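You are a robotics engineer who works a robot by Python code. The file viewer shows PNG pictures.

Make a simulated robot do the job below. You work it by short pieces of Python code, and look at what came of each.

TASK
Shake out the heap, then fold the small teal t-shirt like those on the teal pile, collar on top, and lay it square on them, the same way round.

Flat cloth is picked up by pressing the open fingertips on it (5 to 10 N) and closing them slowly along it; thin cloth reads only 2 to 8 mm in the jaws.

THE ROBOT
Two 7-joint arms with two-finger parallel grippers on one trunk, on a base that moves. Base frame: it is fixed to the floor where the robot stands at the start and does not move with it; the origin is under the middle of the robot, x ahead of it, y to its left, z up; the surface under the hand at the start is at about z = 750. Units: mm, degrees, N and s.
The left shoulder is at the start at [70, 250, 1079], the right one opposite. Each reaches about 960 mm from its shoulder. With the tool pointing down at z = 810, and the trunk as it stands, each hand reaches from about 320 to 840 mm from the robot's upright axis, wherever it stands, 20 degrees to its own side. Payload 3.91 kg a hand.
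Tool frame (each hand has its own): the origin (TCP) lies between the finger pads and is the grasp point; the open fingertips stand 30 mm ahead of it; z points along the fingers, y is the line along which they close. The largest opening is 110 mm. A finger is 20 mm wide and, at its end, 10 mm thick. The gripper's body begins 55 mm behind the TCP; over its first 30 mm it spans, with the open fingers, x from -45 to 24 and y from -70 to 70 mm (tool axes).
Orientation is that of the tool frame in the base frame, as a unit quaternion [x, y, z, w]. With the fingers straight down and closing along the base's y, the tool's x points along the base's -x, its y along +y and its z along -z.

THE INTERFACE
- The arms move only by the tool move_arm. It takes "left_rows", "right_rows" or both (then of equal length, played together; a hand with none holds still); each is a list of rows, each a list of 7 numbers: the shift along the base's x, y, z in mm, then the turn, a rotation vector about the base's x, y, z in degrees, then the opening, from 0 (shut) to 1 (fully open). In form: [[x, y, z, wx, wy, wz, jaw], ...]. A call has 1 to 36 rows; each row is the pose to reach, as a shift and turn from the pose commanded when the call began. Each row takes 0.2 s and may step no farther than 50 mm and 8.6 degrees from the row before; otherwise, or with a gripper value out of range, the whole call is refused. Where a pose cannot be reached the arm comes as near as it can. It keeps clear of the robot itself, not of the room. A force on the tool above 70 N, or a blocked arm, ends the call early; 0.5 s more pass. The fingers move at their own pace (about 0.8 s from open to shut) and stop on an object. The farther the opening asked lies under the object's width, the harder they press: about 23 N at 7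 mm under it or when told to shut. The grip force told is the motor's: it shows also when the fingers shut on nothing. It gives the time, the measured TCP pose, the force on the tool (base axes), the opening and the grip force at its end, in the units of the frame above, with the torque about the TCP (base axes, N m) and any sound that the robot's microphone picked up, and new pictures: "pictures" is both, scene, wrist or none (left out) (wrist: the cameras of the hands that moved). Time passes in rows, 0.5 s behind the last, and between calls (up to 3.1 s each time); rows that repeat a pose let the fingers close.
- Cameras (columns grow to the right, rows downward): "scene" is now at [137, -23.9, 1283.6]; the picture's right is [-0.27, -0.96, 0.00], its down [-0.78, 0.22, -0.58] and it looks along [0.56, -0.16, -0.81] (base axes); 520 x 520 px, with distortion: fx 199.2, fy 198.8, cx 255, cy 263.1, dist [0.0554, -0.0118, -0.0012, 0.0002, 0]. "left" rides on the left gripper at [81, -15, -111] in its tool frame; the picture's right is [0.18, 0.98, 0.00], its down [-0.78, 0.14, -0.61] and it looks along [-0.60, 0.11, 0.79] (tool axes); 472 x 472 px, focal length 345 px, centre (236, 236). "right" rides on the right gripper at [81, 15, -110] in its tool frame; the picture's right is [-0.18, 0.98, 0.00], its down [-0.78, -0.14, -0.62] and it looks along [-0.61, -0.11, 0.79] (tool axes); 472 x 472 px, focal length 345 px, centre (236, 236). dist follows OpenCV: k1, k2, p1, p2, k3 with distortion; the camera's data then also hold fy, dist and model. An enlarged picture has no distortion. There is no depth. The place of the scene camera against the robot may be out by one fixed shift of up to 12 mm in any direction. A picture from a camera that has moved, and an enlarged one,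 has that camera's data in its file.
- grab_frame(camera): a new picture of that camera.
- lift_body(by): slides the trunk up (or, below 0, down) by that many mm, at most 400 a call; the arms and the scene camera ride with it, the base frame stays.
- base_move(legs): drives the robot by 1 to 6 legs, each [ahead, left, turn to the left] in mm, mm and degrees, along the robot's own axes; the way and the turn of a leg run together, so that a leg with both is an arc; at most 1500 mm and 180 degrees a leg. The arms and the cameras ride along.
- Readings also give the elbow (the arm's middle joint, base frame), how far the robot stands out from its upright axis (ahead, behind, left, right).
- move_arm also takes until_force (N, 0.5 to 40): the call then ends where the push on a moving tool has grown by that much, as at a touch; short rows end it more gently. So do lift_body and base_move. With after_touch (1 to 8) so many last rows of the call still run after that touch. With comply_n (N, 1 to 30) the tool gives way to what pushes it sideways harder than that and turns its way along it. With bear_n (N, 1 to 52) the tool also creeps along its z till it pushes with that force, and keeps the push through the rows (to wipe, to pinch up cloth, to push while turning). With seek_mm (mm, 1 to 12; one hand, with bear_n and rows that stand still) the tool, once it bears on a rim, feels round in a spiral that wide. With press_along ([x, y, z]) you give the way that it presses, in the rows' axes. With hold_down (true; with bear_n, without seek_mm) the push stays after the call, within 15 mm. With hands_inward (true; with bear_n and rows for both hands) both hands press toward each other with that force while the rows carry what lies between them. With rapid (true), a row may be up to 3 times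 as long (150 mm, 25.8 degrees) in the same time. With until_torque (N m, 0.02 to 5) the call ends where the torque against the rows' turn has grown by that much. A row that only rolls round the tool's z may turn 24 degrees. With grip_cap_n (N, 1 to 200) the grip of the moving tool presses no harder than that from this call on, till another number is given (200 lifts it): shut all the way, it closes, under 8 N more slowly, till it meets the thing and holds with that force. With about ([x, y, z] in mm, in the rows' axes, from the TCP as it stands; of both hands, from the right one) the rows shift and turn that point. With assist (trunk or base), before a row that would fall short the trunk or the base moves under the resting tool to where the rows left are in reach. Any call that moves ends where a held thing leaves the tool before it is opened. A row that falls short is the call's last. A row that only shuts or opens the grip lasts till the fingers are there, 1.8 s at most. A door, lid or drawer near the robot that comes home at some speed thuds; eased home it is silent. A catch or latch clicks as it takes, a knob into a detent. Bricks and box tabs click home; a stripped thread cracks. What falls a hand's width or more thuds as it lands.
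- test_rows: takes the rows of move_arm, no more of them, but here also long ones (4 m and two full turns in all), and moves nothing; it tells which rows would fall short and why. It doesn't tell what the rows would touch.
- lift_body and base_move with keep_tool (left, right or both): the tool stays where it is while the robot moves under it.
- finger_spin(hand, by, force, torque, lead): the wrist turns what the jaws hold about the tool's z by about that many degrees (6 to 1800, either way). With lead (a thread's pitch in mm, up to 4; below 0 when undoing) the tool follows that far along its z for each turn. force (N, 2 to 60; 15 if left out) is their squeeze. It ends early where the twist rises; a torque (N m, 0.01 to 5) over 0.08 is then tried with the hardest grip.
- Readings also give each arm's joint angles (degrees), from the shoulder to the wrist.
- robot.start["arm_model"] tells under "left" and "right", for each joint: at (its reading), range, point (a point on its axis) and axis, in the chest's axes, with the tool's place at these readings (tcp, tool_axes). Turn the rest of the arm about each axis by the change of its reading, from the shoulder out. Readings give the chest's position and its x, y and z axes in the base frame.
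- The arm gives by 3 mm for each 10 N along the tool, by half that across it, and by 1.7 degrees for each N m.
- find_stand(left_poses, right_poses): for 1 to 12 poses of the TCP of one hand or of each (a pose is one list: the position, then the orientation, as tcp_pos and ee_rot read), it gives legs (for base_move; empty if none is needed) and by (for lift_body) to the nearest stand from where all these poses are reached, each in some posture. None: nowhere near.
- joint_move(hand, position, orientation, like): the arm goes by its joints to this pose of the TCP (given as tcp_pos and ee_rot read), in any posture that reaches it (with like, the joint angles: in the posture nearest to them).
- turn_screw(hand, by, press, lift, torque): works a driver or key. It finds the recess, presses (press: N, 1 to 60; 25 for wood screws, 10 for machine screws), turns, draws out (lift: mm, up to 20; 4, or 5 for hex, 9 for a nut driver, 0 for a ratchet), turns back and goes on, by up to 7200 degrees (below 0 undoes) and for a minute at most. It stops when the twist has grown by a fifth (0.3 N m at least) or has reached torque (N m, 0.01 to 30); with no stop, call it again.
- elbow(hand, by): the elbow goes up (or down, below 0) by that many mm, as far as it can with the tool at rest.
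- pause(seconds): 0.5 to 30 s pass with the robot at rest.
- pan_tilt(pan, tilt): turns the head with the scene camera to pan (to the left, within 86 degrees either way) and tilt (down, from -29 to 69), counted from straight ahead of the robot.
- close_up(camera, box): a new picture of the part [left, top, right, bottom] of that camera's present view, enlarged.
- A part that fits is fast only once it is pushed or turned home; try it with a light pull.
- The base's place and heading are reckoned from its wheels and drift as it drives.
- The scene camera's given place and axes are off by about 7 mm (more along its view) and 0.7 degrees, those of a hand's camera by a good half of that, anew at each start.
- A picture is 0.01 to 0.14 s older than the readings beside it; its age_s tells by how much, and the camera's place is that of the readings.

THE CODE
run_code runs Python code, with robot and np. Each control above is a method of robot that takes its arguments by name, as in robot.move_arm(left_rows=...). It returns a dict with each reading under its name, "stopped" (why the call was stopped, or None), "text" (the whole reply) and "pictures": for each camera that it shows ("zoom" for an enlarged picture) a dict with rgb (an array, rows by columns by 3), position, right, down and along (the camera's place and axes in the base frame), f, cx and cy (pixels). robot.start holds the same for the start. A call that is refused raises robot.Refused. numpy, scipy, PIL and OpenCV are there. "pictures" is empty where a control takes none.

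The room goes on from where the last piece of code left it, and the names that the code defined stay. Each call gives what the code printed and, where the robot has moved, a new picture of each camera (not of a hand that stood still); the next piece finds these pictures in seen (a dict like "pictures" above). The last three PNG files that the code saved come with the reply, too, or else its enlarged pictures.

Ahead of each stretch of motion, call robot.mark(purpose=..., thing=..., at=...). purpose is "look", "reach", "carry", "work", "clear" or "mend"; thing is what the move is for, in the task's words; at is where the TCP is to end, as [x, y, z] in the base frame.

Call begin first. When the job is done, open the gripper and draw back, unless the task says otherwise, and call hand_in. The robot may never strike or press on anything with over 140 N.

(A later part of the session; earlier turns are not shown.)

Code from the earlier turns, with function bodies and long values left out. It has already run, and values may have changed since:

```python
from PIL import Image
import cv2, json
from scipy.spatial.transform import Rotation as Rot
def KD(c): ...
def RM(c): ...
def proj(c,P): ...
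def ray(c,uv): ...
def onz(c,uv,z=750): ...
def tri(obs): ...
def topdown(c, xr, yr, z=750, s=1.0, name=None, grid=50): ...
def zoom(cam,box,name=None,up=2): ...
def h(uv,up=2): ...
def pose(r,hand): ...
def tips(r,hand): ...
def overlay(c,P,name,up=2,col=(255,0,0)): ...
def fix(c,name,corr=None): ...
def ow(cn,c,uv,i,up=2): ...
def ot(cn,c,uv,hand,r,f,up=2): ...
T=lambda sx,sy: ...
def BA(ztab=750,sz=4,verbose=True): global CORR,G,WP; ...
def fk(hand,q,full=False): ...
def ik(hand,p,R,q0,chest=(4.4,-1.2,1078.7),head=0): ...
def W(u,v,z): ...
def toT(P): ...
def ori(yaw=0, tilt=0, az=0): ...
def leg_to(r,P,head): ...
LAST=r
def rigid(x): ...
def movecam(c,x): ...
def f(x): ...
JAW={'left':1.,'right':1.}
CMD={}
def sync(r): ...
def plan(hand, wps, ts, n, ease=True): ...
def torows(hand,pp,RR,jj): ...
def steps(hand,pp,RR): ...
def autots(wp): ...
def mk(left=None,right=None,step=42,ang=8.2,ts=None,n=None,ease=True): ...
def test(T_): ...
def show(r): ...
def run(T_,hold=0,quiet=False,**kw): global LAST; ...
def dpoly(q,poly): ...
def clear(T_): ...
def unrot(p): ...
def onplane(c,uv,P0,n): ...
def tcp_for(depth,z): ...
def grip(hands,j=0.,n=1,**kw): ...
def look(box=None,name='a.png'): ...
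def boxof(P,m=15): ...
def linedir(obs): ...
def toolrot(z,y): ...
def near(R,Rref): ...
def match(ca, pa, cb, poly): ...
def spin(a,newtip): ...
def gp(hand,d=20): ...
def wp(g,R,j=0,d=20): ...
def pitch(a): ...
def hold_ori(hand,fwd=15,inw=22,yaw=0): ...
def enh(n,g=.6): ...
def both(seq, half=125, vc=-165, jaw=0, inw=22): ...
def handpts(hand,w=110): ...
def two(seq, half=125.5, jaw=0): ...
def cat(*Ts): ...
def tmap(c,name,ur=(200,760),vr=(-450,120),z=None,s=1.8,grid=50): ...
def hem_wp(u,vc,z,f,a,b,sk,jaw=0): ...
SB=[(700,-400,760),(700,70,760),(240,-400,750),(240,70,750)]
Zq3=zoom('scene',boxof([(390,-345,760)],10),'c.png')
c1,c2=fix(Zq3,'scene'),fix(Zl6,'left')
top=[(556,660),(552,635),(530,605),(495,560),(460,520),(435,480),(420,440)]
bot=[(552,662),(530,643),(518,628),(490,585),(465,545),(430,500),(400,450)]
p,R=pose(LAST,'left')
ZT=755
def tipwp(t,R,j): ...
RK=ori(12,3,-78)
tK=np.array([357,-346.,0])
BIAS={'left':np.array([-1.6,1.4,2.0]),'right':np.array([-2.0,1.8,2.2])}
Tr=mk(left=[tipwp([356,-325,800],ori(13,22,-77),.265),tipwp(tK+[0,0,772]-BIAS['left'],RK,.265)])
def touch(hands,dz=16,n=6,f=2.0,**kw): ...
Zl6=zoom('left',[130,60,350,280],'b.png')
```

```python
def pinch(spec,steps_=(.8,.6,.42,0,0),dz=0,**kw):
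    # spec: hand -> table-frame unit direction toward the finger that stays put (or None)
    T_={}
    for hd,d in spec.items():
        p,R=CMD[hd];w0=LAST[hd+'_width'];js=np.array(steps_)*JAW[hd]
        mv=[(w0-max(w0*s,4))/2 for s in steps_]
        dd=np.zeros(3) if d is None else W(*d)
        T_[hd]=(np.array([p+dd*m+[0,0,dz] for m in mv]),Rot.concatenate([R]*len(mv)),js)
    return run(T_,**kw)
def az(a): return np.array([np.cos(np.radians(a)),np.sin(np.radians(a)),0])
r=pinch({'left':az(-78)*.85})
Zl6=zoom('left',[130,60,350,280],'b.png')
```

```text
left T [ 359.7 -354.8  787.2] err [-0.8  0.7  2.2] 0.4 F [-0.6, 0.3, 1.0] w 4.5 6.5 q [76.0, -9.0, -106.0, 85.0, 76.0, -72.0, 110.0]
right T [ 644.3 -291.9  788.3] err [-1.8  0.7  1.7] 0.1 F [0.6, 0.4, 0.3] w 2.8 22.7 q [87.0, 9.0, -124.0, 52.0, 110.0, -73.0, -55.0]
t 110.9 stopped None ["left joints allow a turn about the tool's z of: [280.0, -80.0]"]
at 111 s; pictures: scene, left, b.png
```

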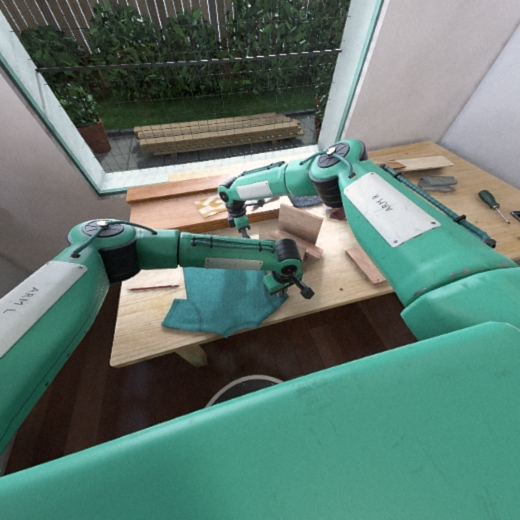

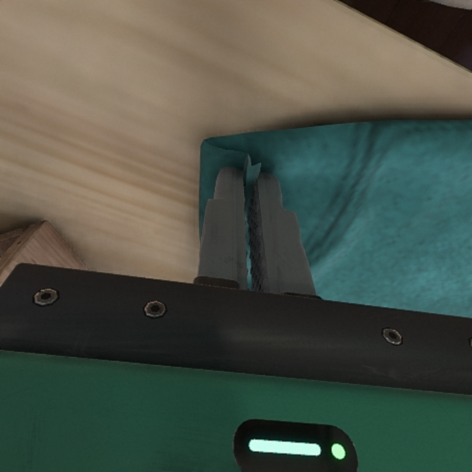

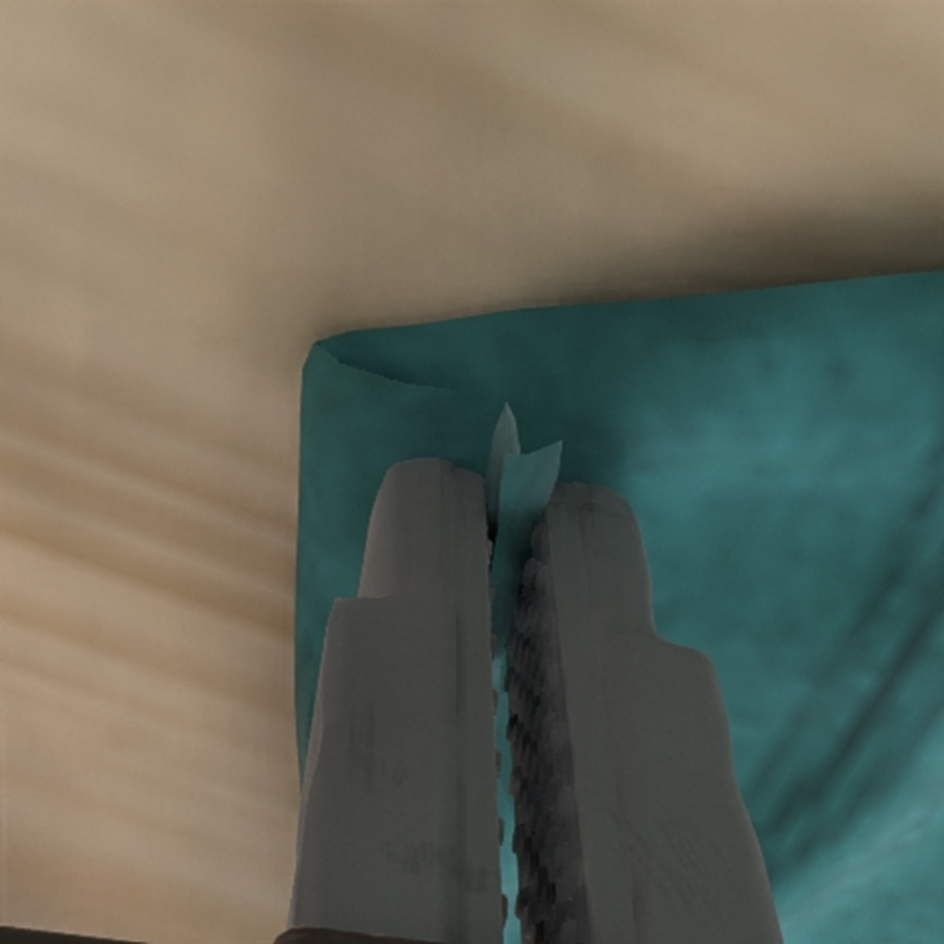

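```python
SA=3.3;O=np.array([272,-196.5,0]);ea=az(SA);eb=az(SA+90)
def S(a,b,z): return O+a*ea+b*eb+[0,0,z]
def toS(P): P=np.array(P,float);return np.array([(P-O)@ea,(P-O)@eb,P[2]])
tR=gp('right',30)+BIAS['right'];tL=gp('left',30)+BIAS['left'];print(toS(tR),toS(tL))
def RR_(yaw,fwd,lean): return Rot.from_euler('z',3,degrees=True)*pitch(fwd)*ori(yaw,lean,90)
aR=toS(tR)[0]
Rw=[(aR-1,-116,780,RR_(85,-13,-7)),(aR-4,-102,798,RR_(55,-19,-6)),(aR-6,-82,805,RR_(15,-22,-5)),(aR-5,-60,800,RR_(-28,-20,-8)),(aR-2,-43,784,RR_(-65,-15,-12)),(aR,-35,765,RR_(-90,-10,-14))]
Lw=[(82,-160,790,ori(10,3,-78)),(90,-130,828,ori(3,5,-85)),(95,-85,845,ori(-6,8,-95)),(95,-32,836,ori(-15,12,-105)),(95,15,805,ori(-23,16,-113)),(95,41,766,ori(-28,18,-118))]
Tr=mk(right=[tipwp(S(a,b,z)-BIAS['right'],R,0) for a,b,z,R in Rw],left=[tipwp(S(a,b,z)-BIAS['left'],R,0) for a,b,z,R in Lw],ts=[.11,.28,.48,.69,.87,1],ang=8.5,ease=False);test(Tr);clear(Tr)
```

```text
[ 361.23 -119.49  759.4 ] [  77.76 -164.02  757.  ]
26 rows: every row is in reach
left stand clearance 36 body lowest z 823 boards 300
right stand clearance 31 body lowest z 826 boards 20
hand to hand 147
at 111 s; pictures: scene
```

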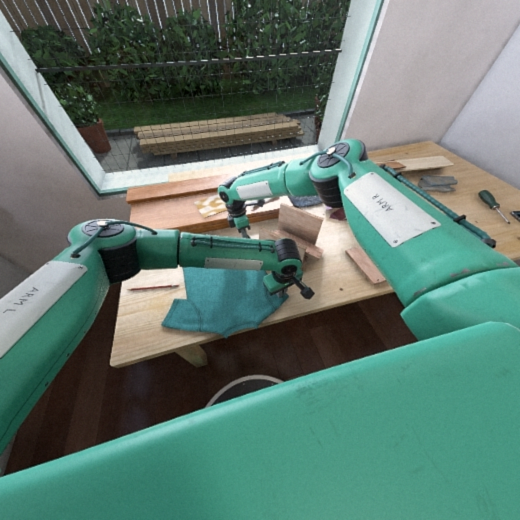

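```python
robot.mark(purpose='work',thing='fold the right side of the t-shirt in',at=W(*S(95,41,796)).tolist())
r=run(Tr)
def smap(name='a.png',z=ZT+3,lines=(-77,77),box=None):
    Z=zoom('scene',boxof(box or SB,5));im=tmap(Z,None,z=z)
    for b in lines:
        pts=[S(a,b,0) for a in(-20,420)];cv2.line(im,*[(int((120-p[1])*1.8),int((760-p[0])*1.8)) for p in pts],(255,0,255),1)
    Image.fromarray(im).save(name);return Z
Zh=smap()
```

```text
left T [ 368.9 -142.2  794.3] err [-1.7  0.8  1.8] 0.2 F [-0.4, -0.2, -0.3] w 4.5 6.4 q [75.0, 28.0, -105.0, 110.0, 81.0, -60.0, 54.0]
right T [ 639.7 -202.4  793.5] err [-2.   2.2  2. ] 0.2 F [1.1, -0.6, 0.6] w 2.8 23.2 q [84.0, -4.0, -123.0, 40.0, 107.0, -82.0, 128.0]
t 116.8 stopped None ["left joints allow a turn about the tool's z of: [220.0, -120.0]", "right joints allow a turn about the tool's z of: [40.0, -300.0]"]
at 117 s; pictures: scene, right, left, a.png
```

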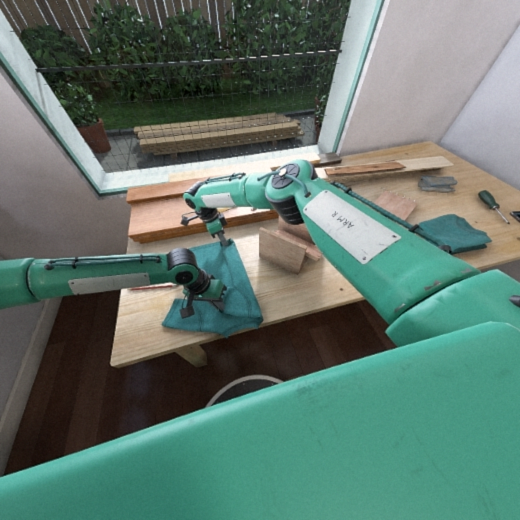

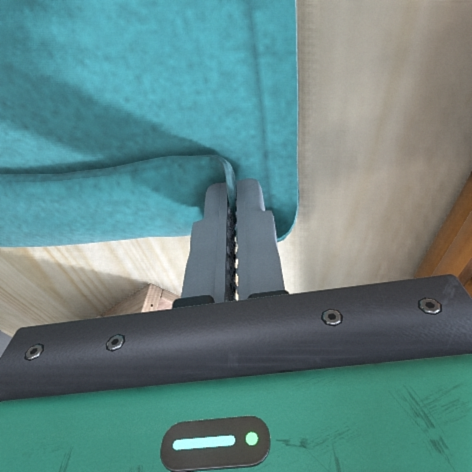

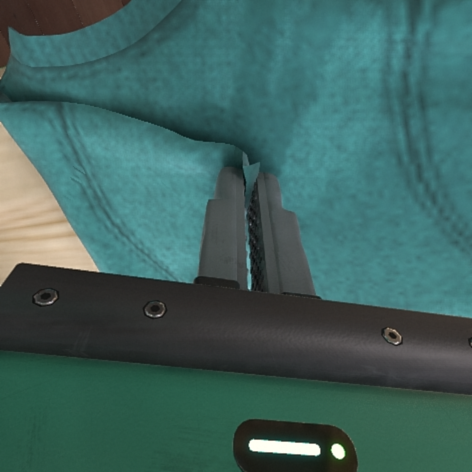

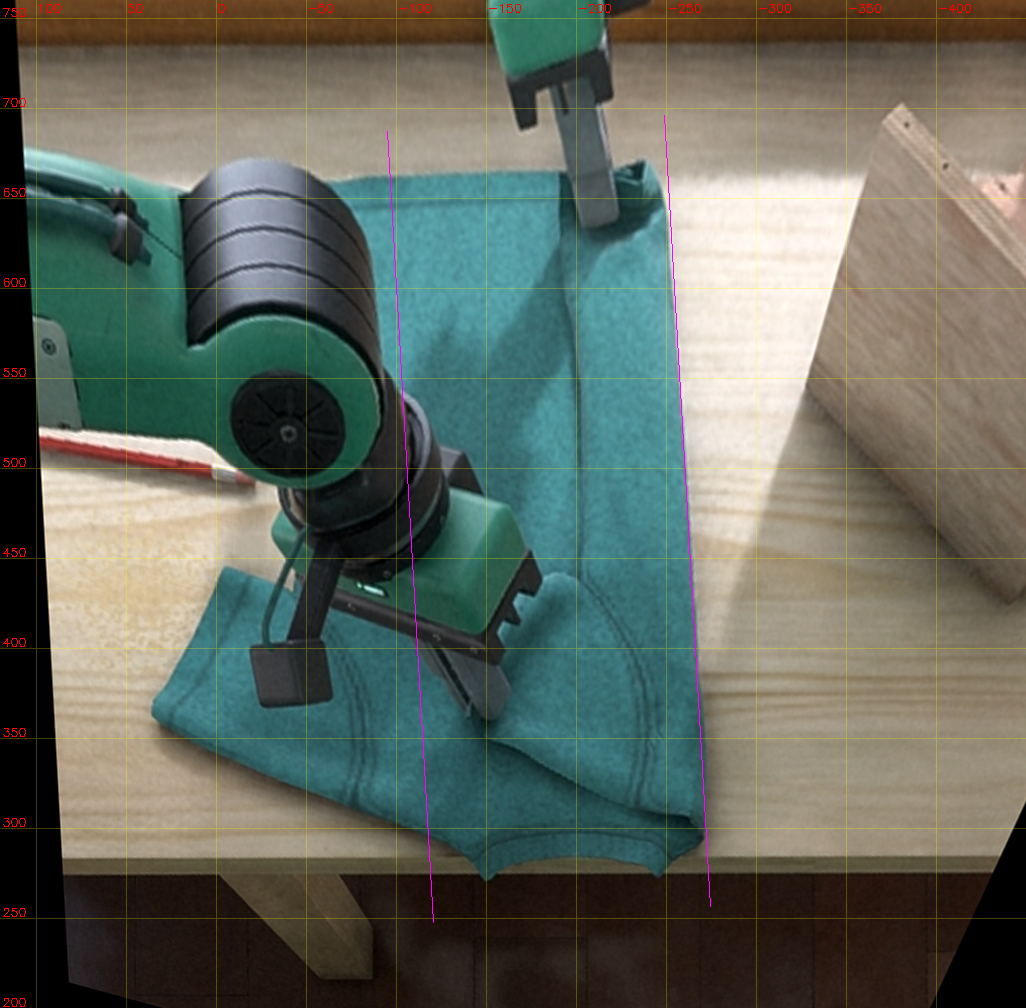

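```python
pr,Rr=CMD['right'];tr=toT(pr);pl,Rl=CMD['left'];tl=toT(pl)
RH=ori(3.3,4,-87);RS=ori(-27,4,-117)
tH=S(385,146-8.5,0);tS=np.array([374.6,23.7,0]);print(tH,toS([662,-29,0]),toS([432,-42,0]))
Tr=mk(right=[(tr+[3,0,3],Rr,.2),(tr+[8,0,10],Rr,.42),(tr+[4,0,55],Rr,.42),((500,-215,865),ori(-62,5,-90),.3),((385,-110,860),ori(-40,4,-110),.26),tipwp(tS+[0,-6,800]-BIAS['right'],RS,.255),tipwp(tS+[0,0,775]-BIAS['right'],RS,.255)],
      left=[(tl+az(62)*5+[0,0,2],Rl,.16),(tl+az(62)*10+[0,0,9],Rl,.27),(tl+az(62)*16+[0,0,55],Rl,.27),((490,-10,865),ori(-12,10,-100),.26),((610,-10,850),ori(0,5,-90),.26),tipwp(tH+[0,0,795]-BIAS['left'],RH,.255),tipwp(tH+[0,0,775]-BIAS['left'],RH,.255)],ts=[.07,.14,.25,.48,.70,.92,1],n=22,ease=False)
print([steps(k,*v[:2]) for k,v in Tr.items()]);test(Tr);clear(Tr)
def segd(a,b,c,d):
    t=np.linspace(0,1,15)[:,None];return np.linalg.norm((a+(b-a)*t)[:,None]-(c+(d-c)*t)[None],axis=2).min()
def armgap(T_):
    q={hd:np.array(LAST[hd+'_joint angles']) for hd in CMD};out=[];hdg=LAST['robot x, y, heading'][2]
    n=len(next(iter(T_.values()))[0])
    for i in range(0,n,2):
        Lk={}
        for hd in CMD:
            if hd in T_: q[hd],e=ik(hd,T_[hd][0][i],T_[hd][1][i],q[hd],chest=np.array(LAST['chest position']),head=hdg)
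            P,M,pts=fk(hd,q[hd],True);Lk[hd]=[(pts[3],pts[5]),(pts[5],P)]
        out.append(round(min(segd(*a,*b) for a in Lk['left'] for b in Lk['right'])))
    print('arm axes gap',out)
armgap(Tr)
```

```text
[648.45 -37.07   0.  ] [399.   144.77   0.  ] [168.63 145.03   0.  ]
[(np.float64(42.96157465507632), np.float64(3.543818023066775)), (np.float64(37.18678866694083), np.float64(5.29204883174587))]
22 rows: every row is in reach
left stand clearance 214 body lowest z 824 boards 65
right stand clearance 77 body lowest z 827 boards 19
hand to hand 19
arm axes gap [226, 228, 234, 241, 204, 203, 209, 234, 206, 161, 147]
at 117 s; pictures: scene
```

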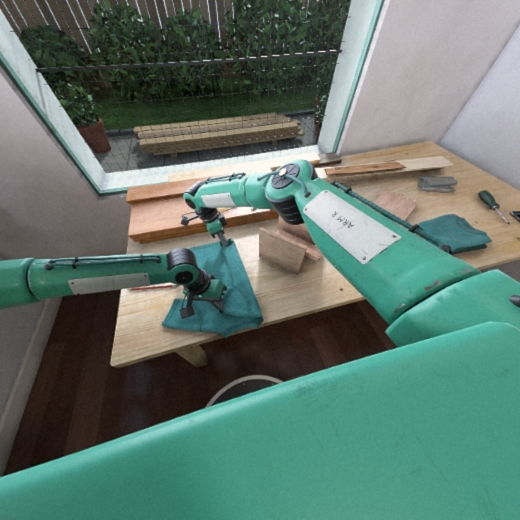

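```python
RS=pitch(4)*ori(-27,4,-117)
Tr=mk(right=[(tr+[3,0,3],Rr,.2),(tr+[8,0,10],Rr,.42),(tr+[4,0,55],Rr,.42),((505,-240,868),ori(-48,5,-90),.3),((375,-140,860),ori(-32,4,-110),.26),tipwp(tS+[0,-6,800]-BIAS['right'],RS,.255),tipwp(tS+[0,0,777]-BIAS['right'],RS,.255)],
      left=[(tl+az(62)*5+[0,0,2],Rl,.16),(tl+az(62)*10+[0,0,9],Rl,.27),(tl+az(62)*22+[0,0,55],Rl,.27),((485,20,865),ori(-12,10,-100),.26),((625,5,850),ori(0,5,-90),.26),tipwp(tH+[0,0,795]-BIAS['left'],RH,.255),tipwp(tH+[0,0,775]-BIAS['left'],RH,.255)],ts=[.07,.14,.25,.48,.70,.92,1],n=23,ease=False)
print([steps(k,*v[:2]) for k,v in Tr.items()]);test(Tr);clear(Tr);armgap(Tr)
```

```text
[(np.float64(45.45405184269536), np.float64(3.389738978585615)), (np.float64(40.627556149318764), np.float64(7.475217020716712))]
23 rows: every row is in reach
left stand clearance 214 body lowest z 823 boards 65
right stand clearance 57 body lowest z 827 boards 19
hand to hand 63
arm axes gap [226, 228, 235, 250, 245, 260, 248, 277, 261, 199, 159, 156]
at 117 s; pictures: scene
```

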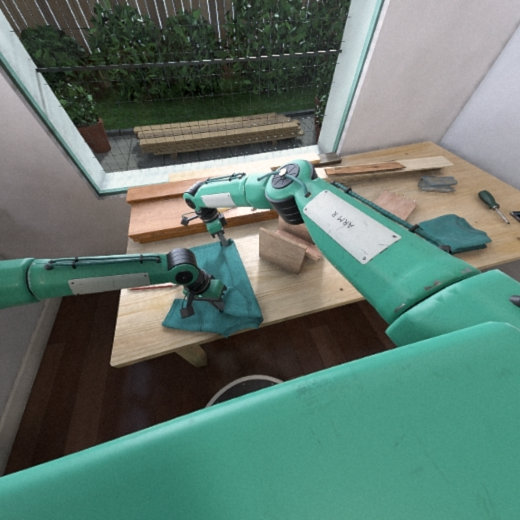

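```python
robot.mark(purpose='reach',thing='left sleeve and hem corner of the t-shirt',at=W(*(tS+[0,0,785])).tolist())
r=run(Tr)
Zh=smap()
def wristcheck(hand,name,zs=ZT+2):
    Z=zoom(hand,[110,60,370,320]);c=fix(Z,hand);p,R=pose(LAST,hand);w=LAST[hand+'_width']/2
    P=np.array([p+R.apply([x,s*(w+d),30]) for s in(-1,1) for d in(0,10) for x in(-10,10)]);P[:,2]=zs
    overlay(c,P,name);return c
cl=wristcheck('left','b.png');cr=wristcheck('right','c.png')
```

```text
left T [649.1 -35.3 804.9] err [-1.   0.9  2. ] 0.4 F [0.0, 0.2, 0.0] w 28.5 0.1 q [81.0, 20.0, -103.0, 63.0, 92.0, -69.0, 46.0]
right T [373.4  25.8 807.3] err [-2.3  1.7  2.6] 0.2 F [0.1, -0.3, -0.1] w 29.8 0.1 q [89.0, -14.0, -117.0, 84.0, 90.0, -67.0, 126.0]
t 122.6 stopped None ["left joints allow a turn about the tool's z of: [210.0, -120.0]", "right joints allow a turn about the tool's z of: [50.0, -290.0]"]
at 123 s; pictures: scene, right, left, a.png, b.png, c.png
```

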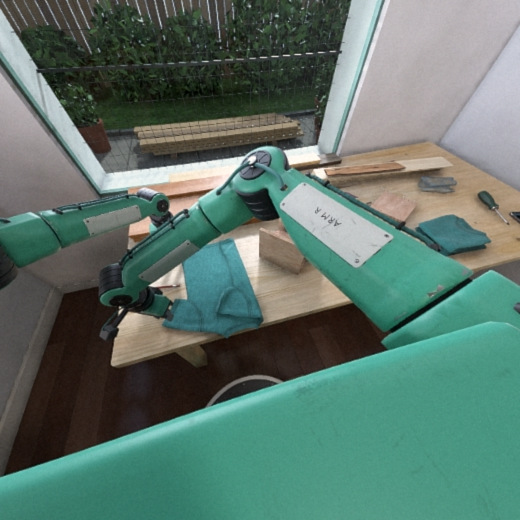

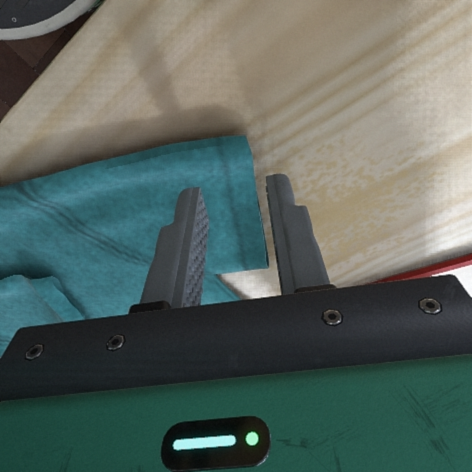

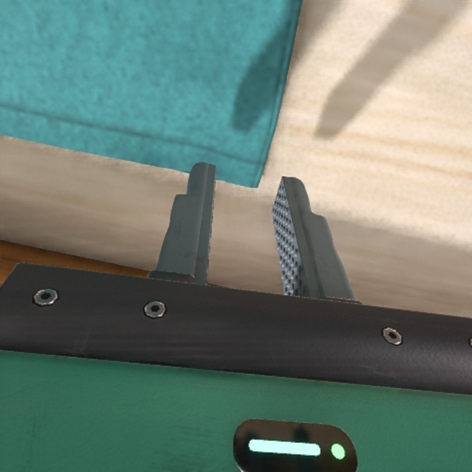

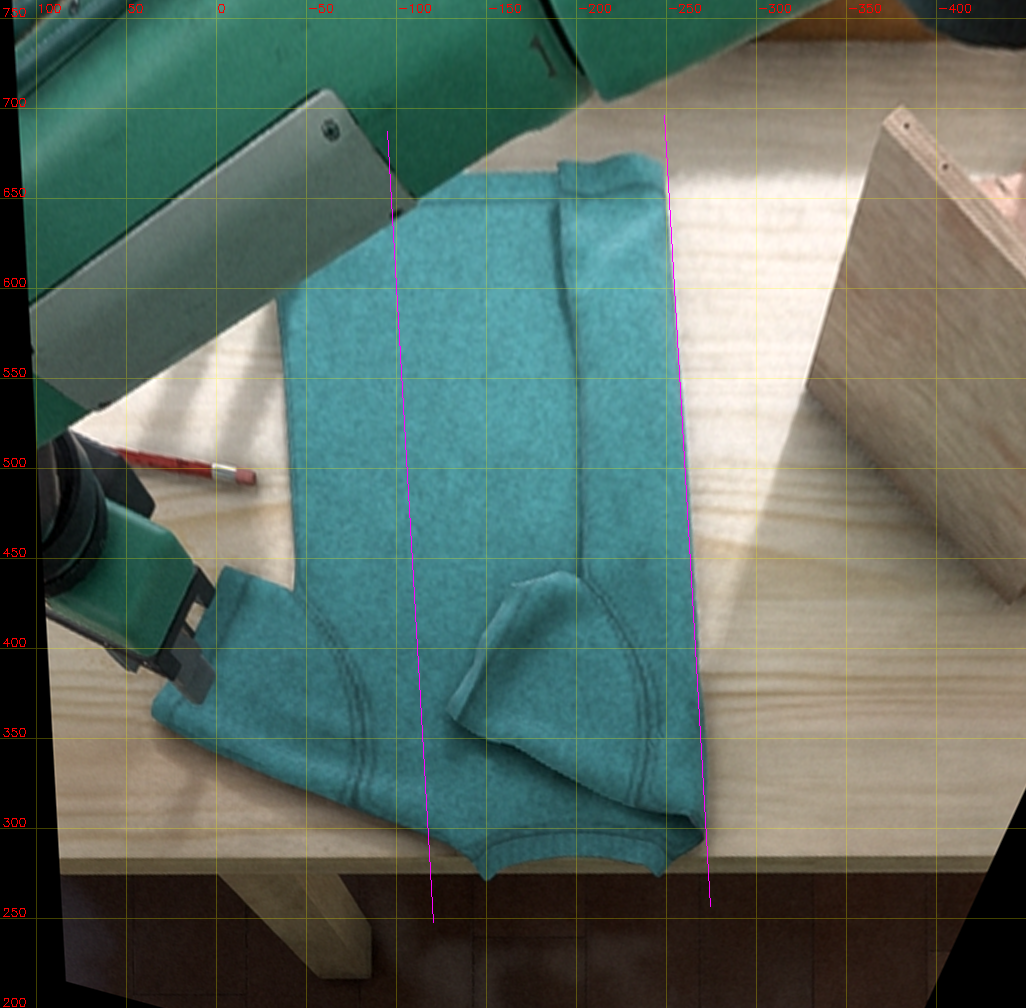

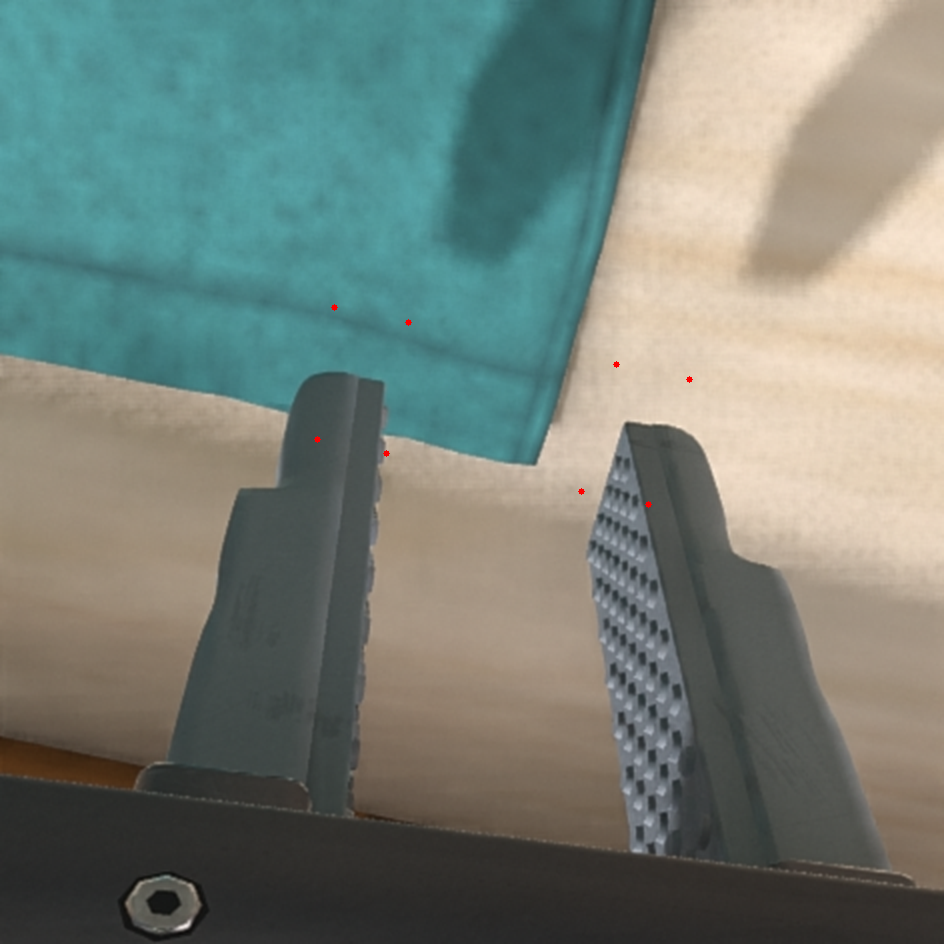

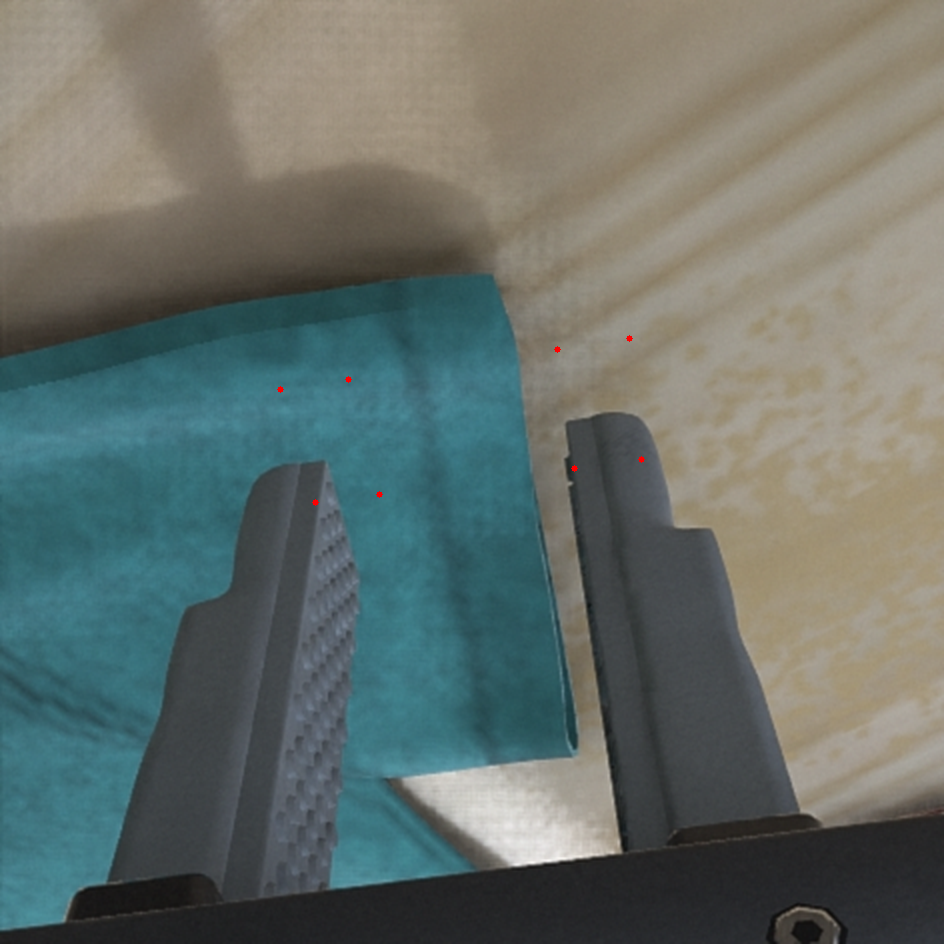

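```python
Zq=zoom('scene',boxof([(380,-180,760)],10),'a.png')
Zq2=zoom('right',[0,200,160,360],'b.png')
```

```text
at 123 s; pictures: a.png, b.png
```

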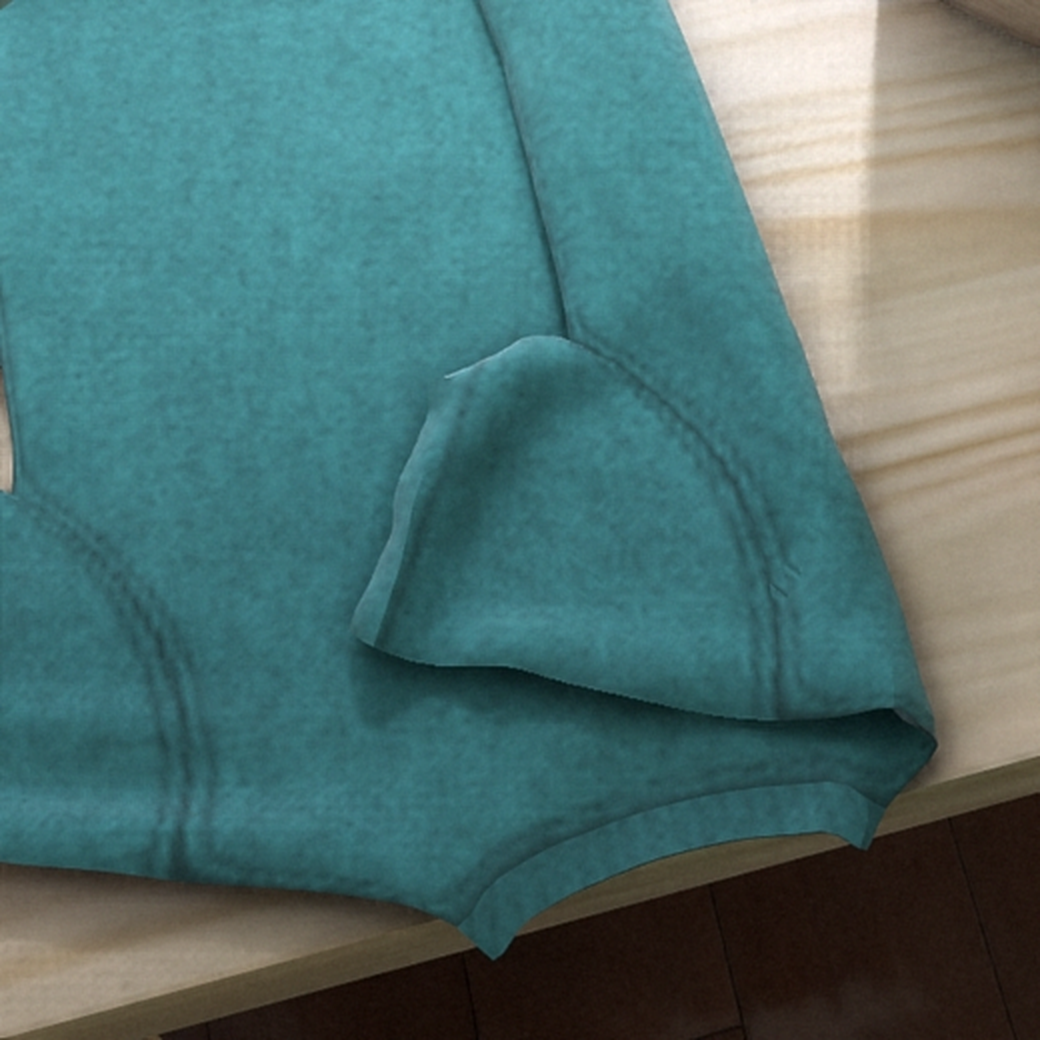

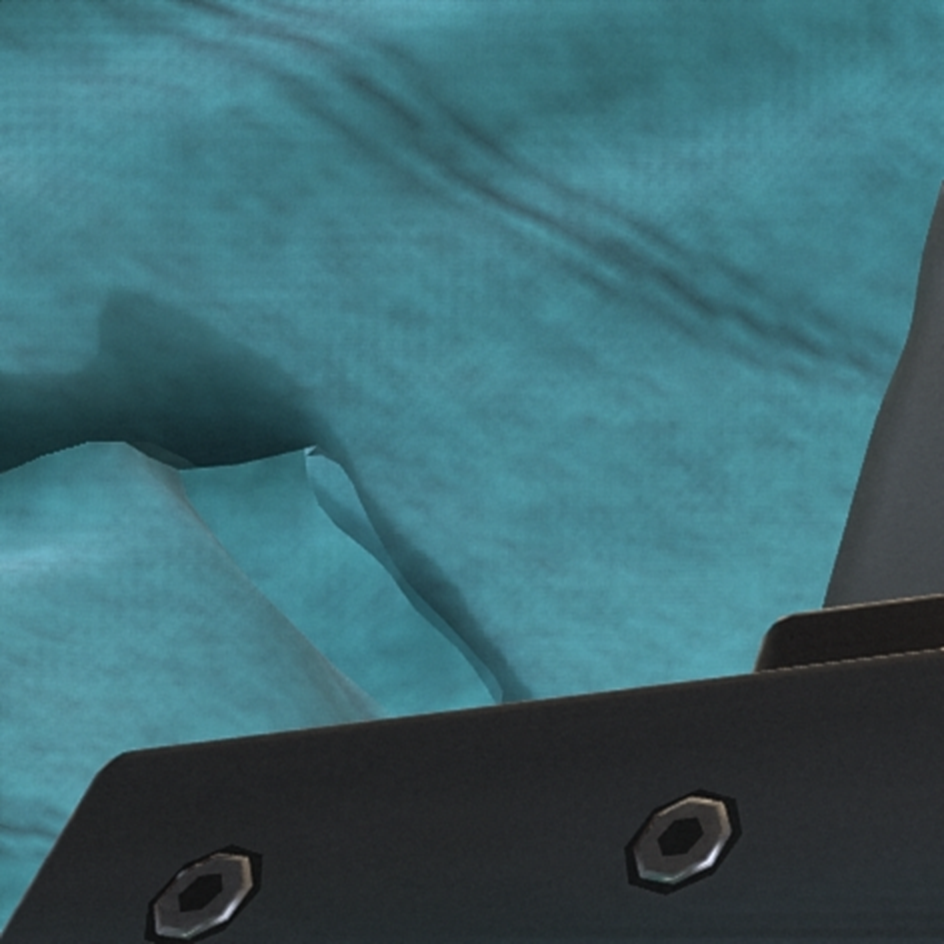

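```python
tl=gp('left',30)+BIAS['left'];tr=gp('right',30)+BIAS['right']
Tr=mk(left=[tipwp([tl[0]-7,tl[1]-.5,759]-BIAS['left'],RH,.255)],right=[tipwp([tr[0]-1,tr[1],759]-BIAS['right'],RS,.255)],n=3)
run(Tr,quiet=True)
def still(hands,n): return {hd:(np.array([CMD[hd][0]]*n),Rot.concatenate([CMD[hd][1]]*n),np.full(n,JAW[hd])) for hd in hands}
r=run(still(['left','right'],5),bear_n=5)
for hd in CMD:
    p,R=pose(r,hd);print(hd,toT(p+R.apply([0,0,30])))
cl=wristcheck('left','b.png');cr=wristcheck('right','c.png')
```

```text
left T [641.8 -36.6 783.2] err [0. 0. 0.] 0.0 F [0.0, 0.6, 5.8] w 28.2 0.1 q [79.0, 20.0, -103.0, 63.0, 91.0, -67.0, 47.0]
right T [372.5  24.9 783. ] err [0. 0. 0.] 0.0 F [0.3, -0.2, 5.1] w 29.8 0.1 q [86.0, -14.0, -118.0, 82.0, 88.0, -67.0, 125.0]
t 125.0 stopped None ["left joints allow a turn about the tool's z of: [210.0, -120.0]", "right joints allow a turn about the tool's z of: [50.0, -290.0]"]
left [641.89 -38.75 753.27]
right [373.65  22.96 753.09]
at 125 s; pictures: scene, right, left, b.png, c.png
```

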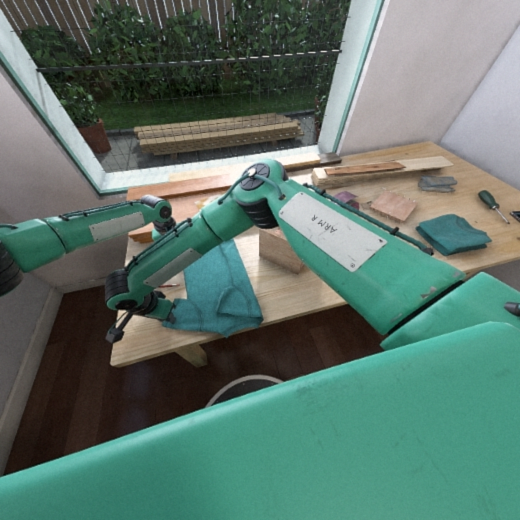

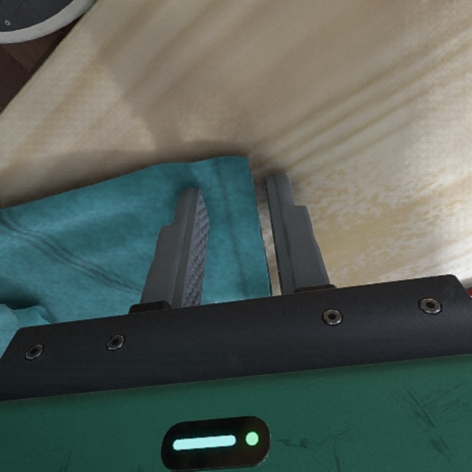

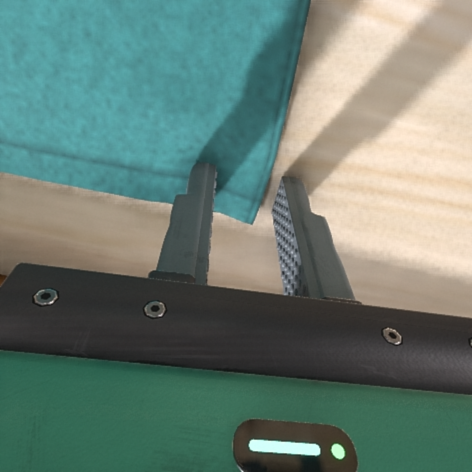

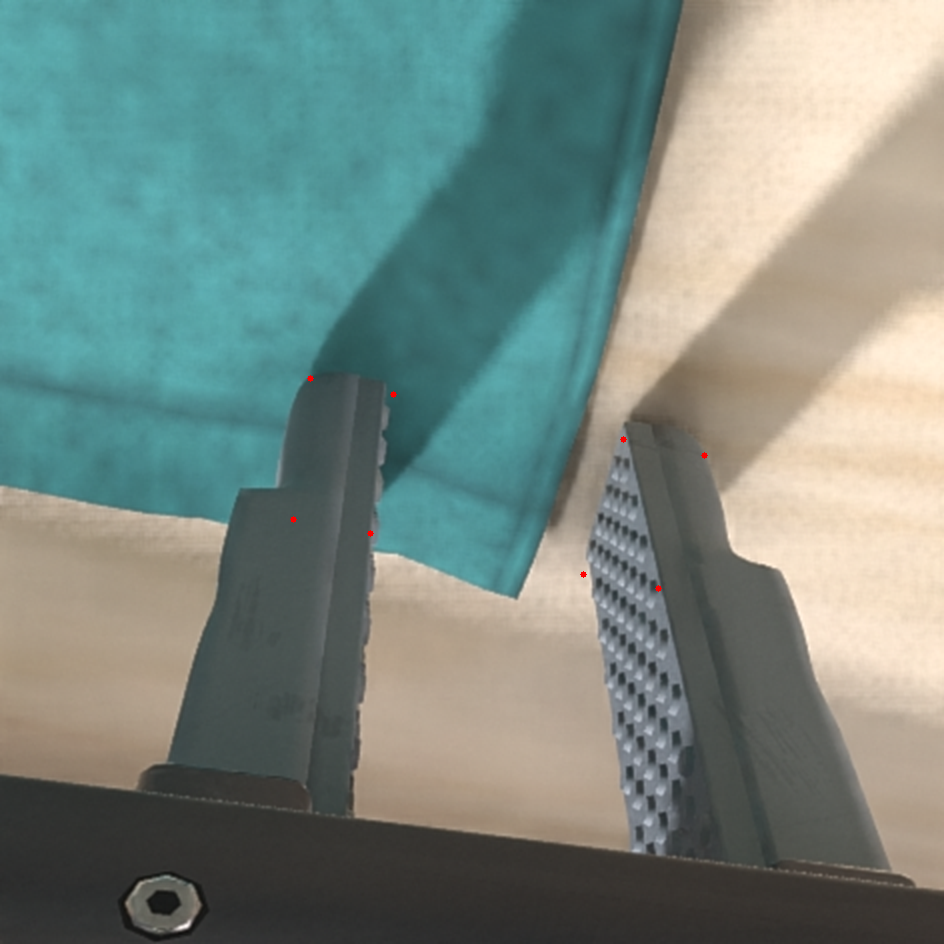

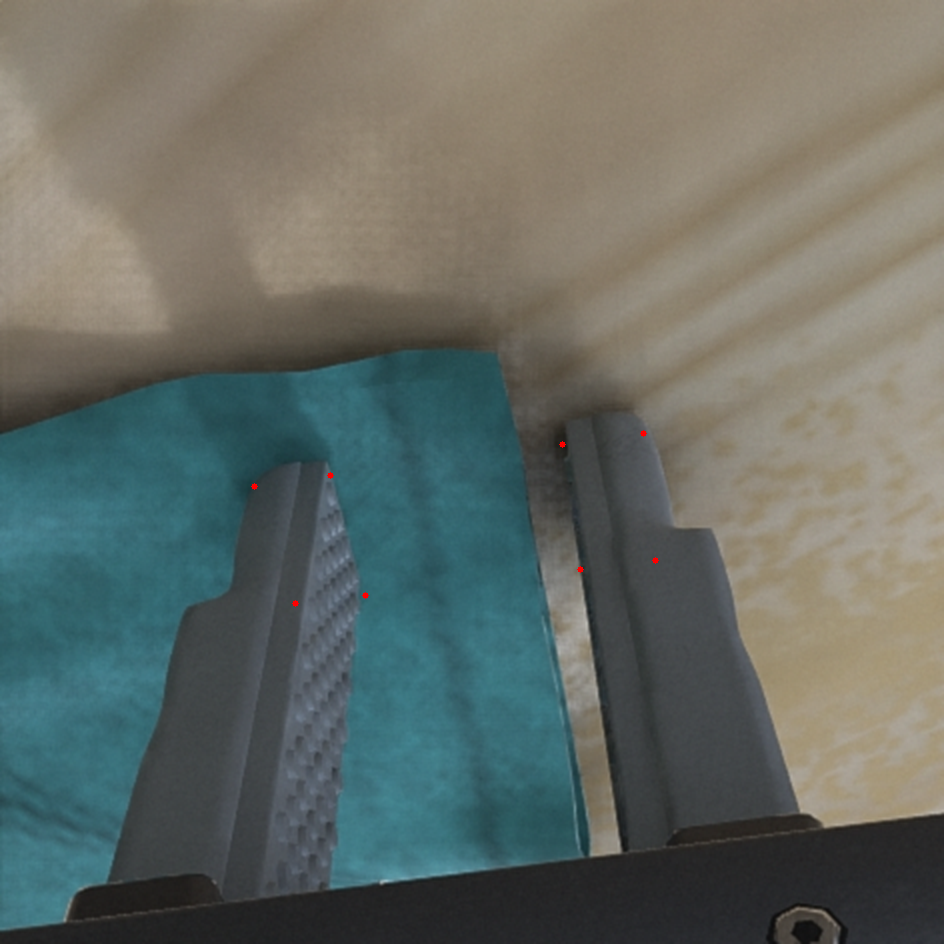

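```python
def recmd(hands,Rs):
    for hd,R in zip(hands,Rs): CMD[hd]=(pose(LAST,hd)[0]-W(*BIAS[hd])-[0,0,.3*max(0,LAST[hd+'_force'][2])],R)
recmd(['left','right'],[RH,RS])
pinL=toT(pose(LAST,'left')[0]+RH.apply([0,-14.1,30]));pinR=toT(pose(LAST,'right')[0]+RS.apply([0,-14.9,30]));print(toS(pinL),toS(pinR))
r=pinch({'left':az(-87)*.95,'right':az(-117)*.95})
cl=zoom('left',[130,60,350,280],'b.png');cr=zoom('right',[130,60,350,280],'c.png')
```

```text
[378.35 122.15 754.26] [106.53 200.52 753.65]
left T [642.4 -47.2 783.8] err [-1.9  2.   4.3] 0.2 F [-1.3, 1.7, 6.6] w 3.5 6.5 q [79.0, 18.0, -103.0, 62.0, 90.0, -68.0, 48.0]
right T [367.4  14.9 783.7] err [-1.9  2.4  4.4] 0.2 F [0.6, 1.6, 7.2] w 3.0 9.5 q [86.0, -12.0, -118.0, 85.0, 87.0, -66.0, 127.0]
t 126.2 stopped None ["left joints allow a turn about the tool's z of: [210.0, -120.0]", "right joints allow a turn about the tool's z of: [70.0, -290.0]"]
at 126 s; pictures: scene, right, left, b.png, c.png
```

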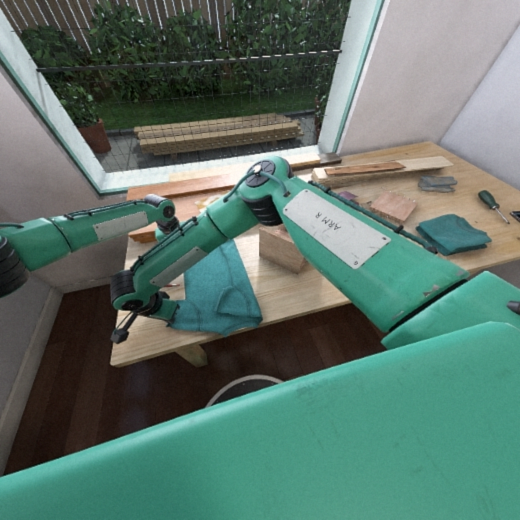

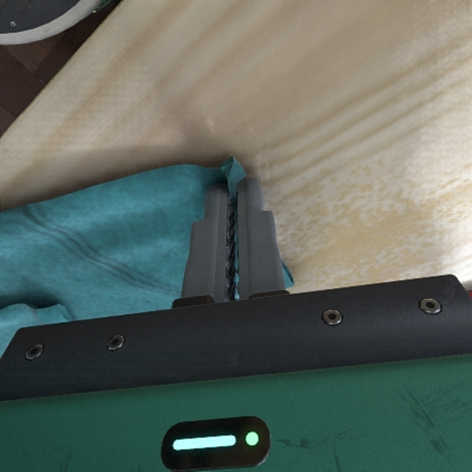

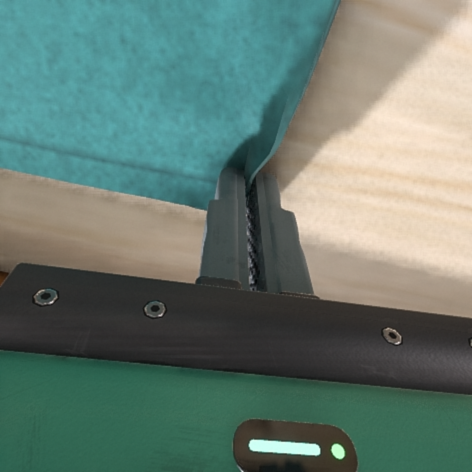

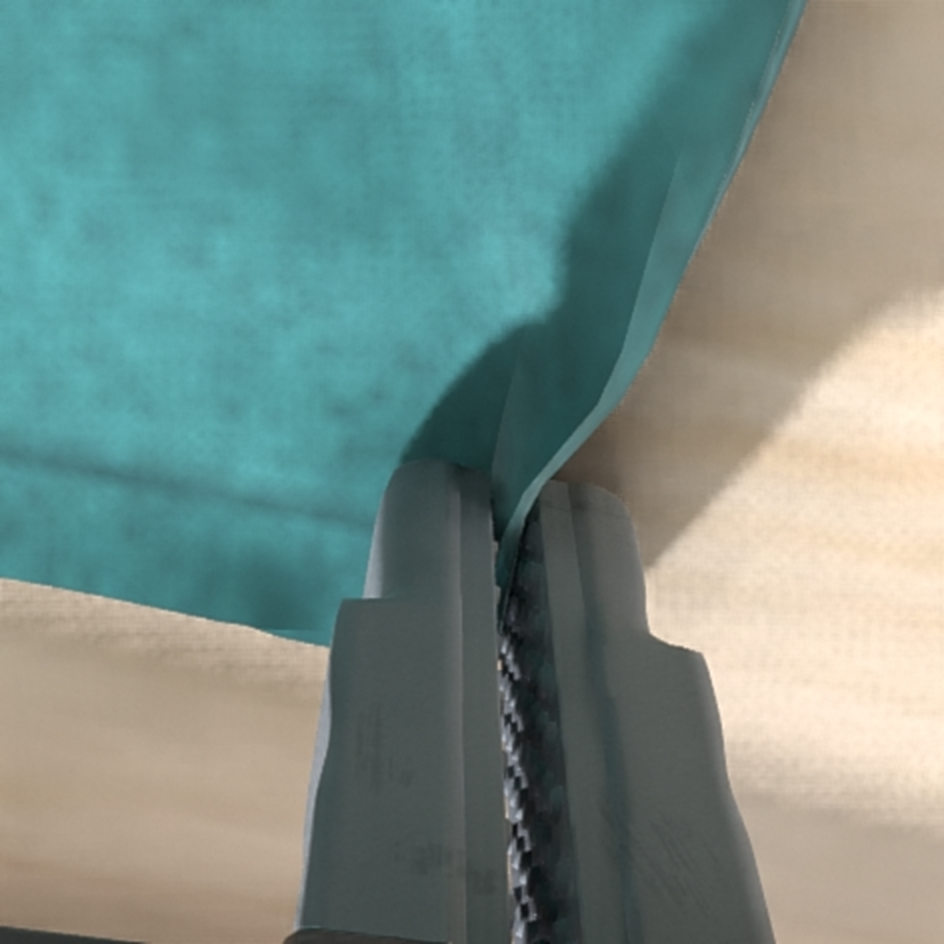

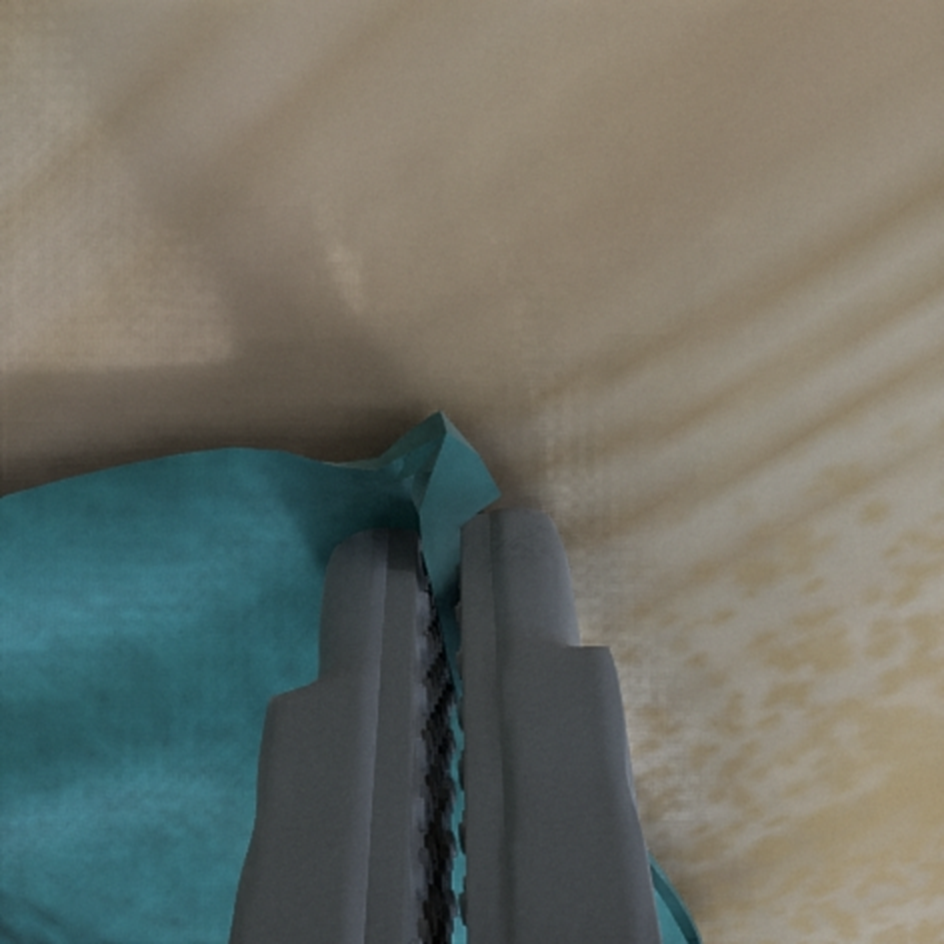

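```python
aL=378.5
Lw=[(aL,121,770,ori(3.3,4,-87)),(aL-1,108,787,ori(3.3,2,-87)),(aL-1,85,797,ori(3.3,0,90)),(aL-1,60,793,ori(3.3,5,93)),(aL,41,779,ori(3.3,10,93)),(aL,31,763,ori(3.3,12,93))]
Rw=[(106,194,788,pitch(4)*ori(-24,3,-115)),(106,158,828,pitch(3)*ori(-13,0,80)),(106,100,848,pitch(2)*ori(0,3,90)),(106,35,840,ori(13,8,103)),(106,-18,807,ori(25,13,115)),(106,-46,768,ori(33,16,123))]
Tr=mk(right=[tipwp(S(a,b,z)-BIAS['right'],R,0) for a,b,z,R in Rw],left=[tipwp(S(a,b,z)-BIAS['left'],R,0) for a,b,z,R in Lw],ts=[.12,.29,.48,.68,.86,1],step=26);test(Tr);clear(Tr);armgap(Tr)
robot.mark(purpose='work',thing='fold the left side of the t-shirt in',at=W(*S(106,-46,798)).tolist())
r=run(Tr);Zh=smap()
```

```text
17 rows: every row is in reach
left stand clearance 110 body lowest z 829 boards 51
right stand clearance 67 body lowest z 828 boards 280
hand to hand 92
arm axes gap [162, 164, 174, 192, 210, 222, 230, 233, 233]
left T [ 647.8 -149.7  791.1] err [-2.5  1.3  0.8] 0.3 F [-0.2, 0.0, 0.7] w 3.2 6.1 q [79.0, -3.0, -107.0, 43.0, 87.0, -79.0, 52.0]
right T [ 384.9 -242.7  796.5] err [-2.4  2.   1.9] 0.2 F [0.3, 1.0, 0.7] w 2.8 8.8 q [87.0, 32.0, -119.0, 111.0, 88.0, -51.0, 43.0]
t 131.0 stopped None ["left joints allow a turn about the tool's z of: [220.0, -120.0]", "right joints allow a turn about the tool's z of: [130.0, -210.0]"]
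at 131 s; pictures: scene, right, left, a.png
```

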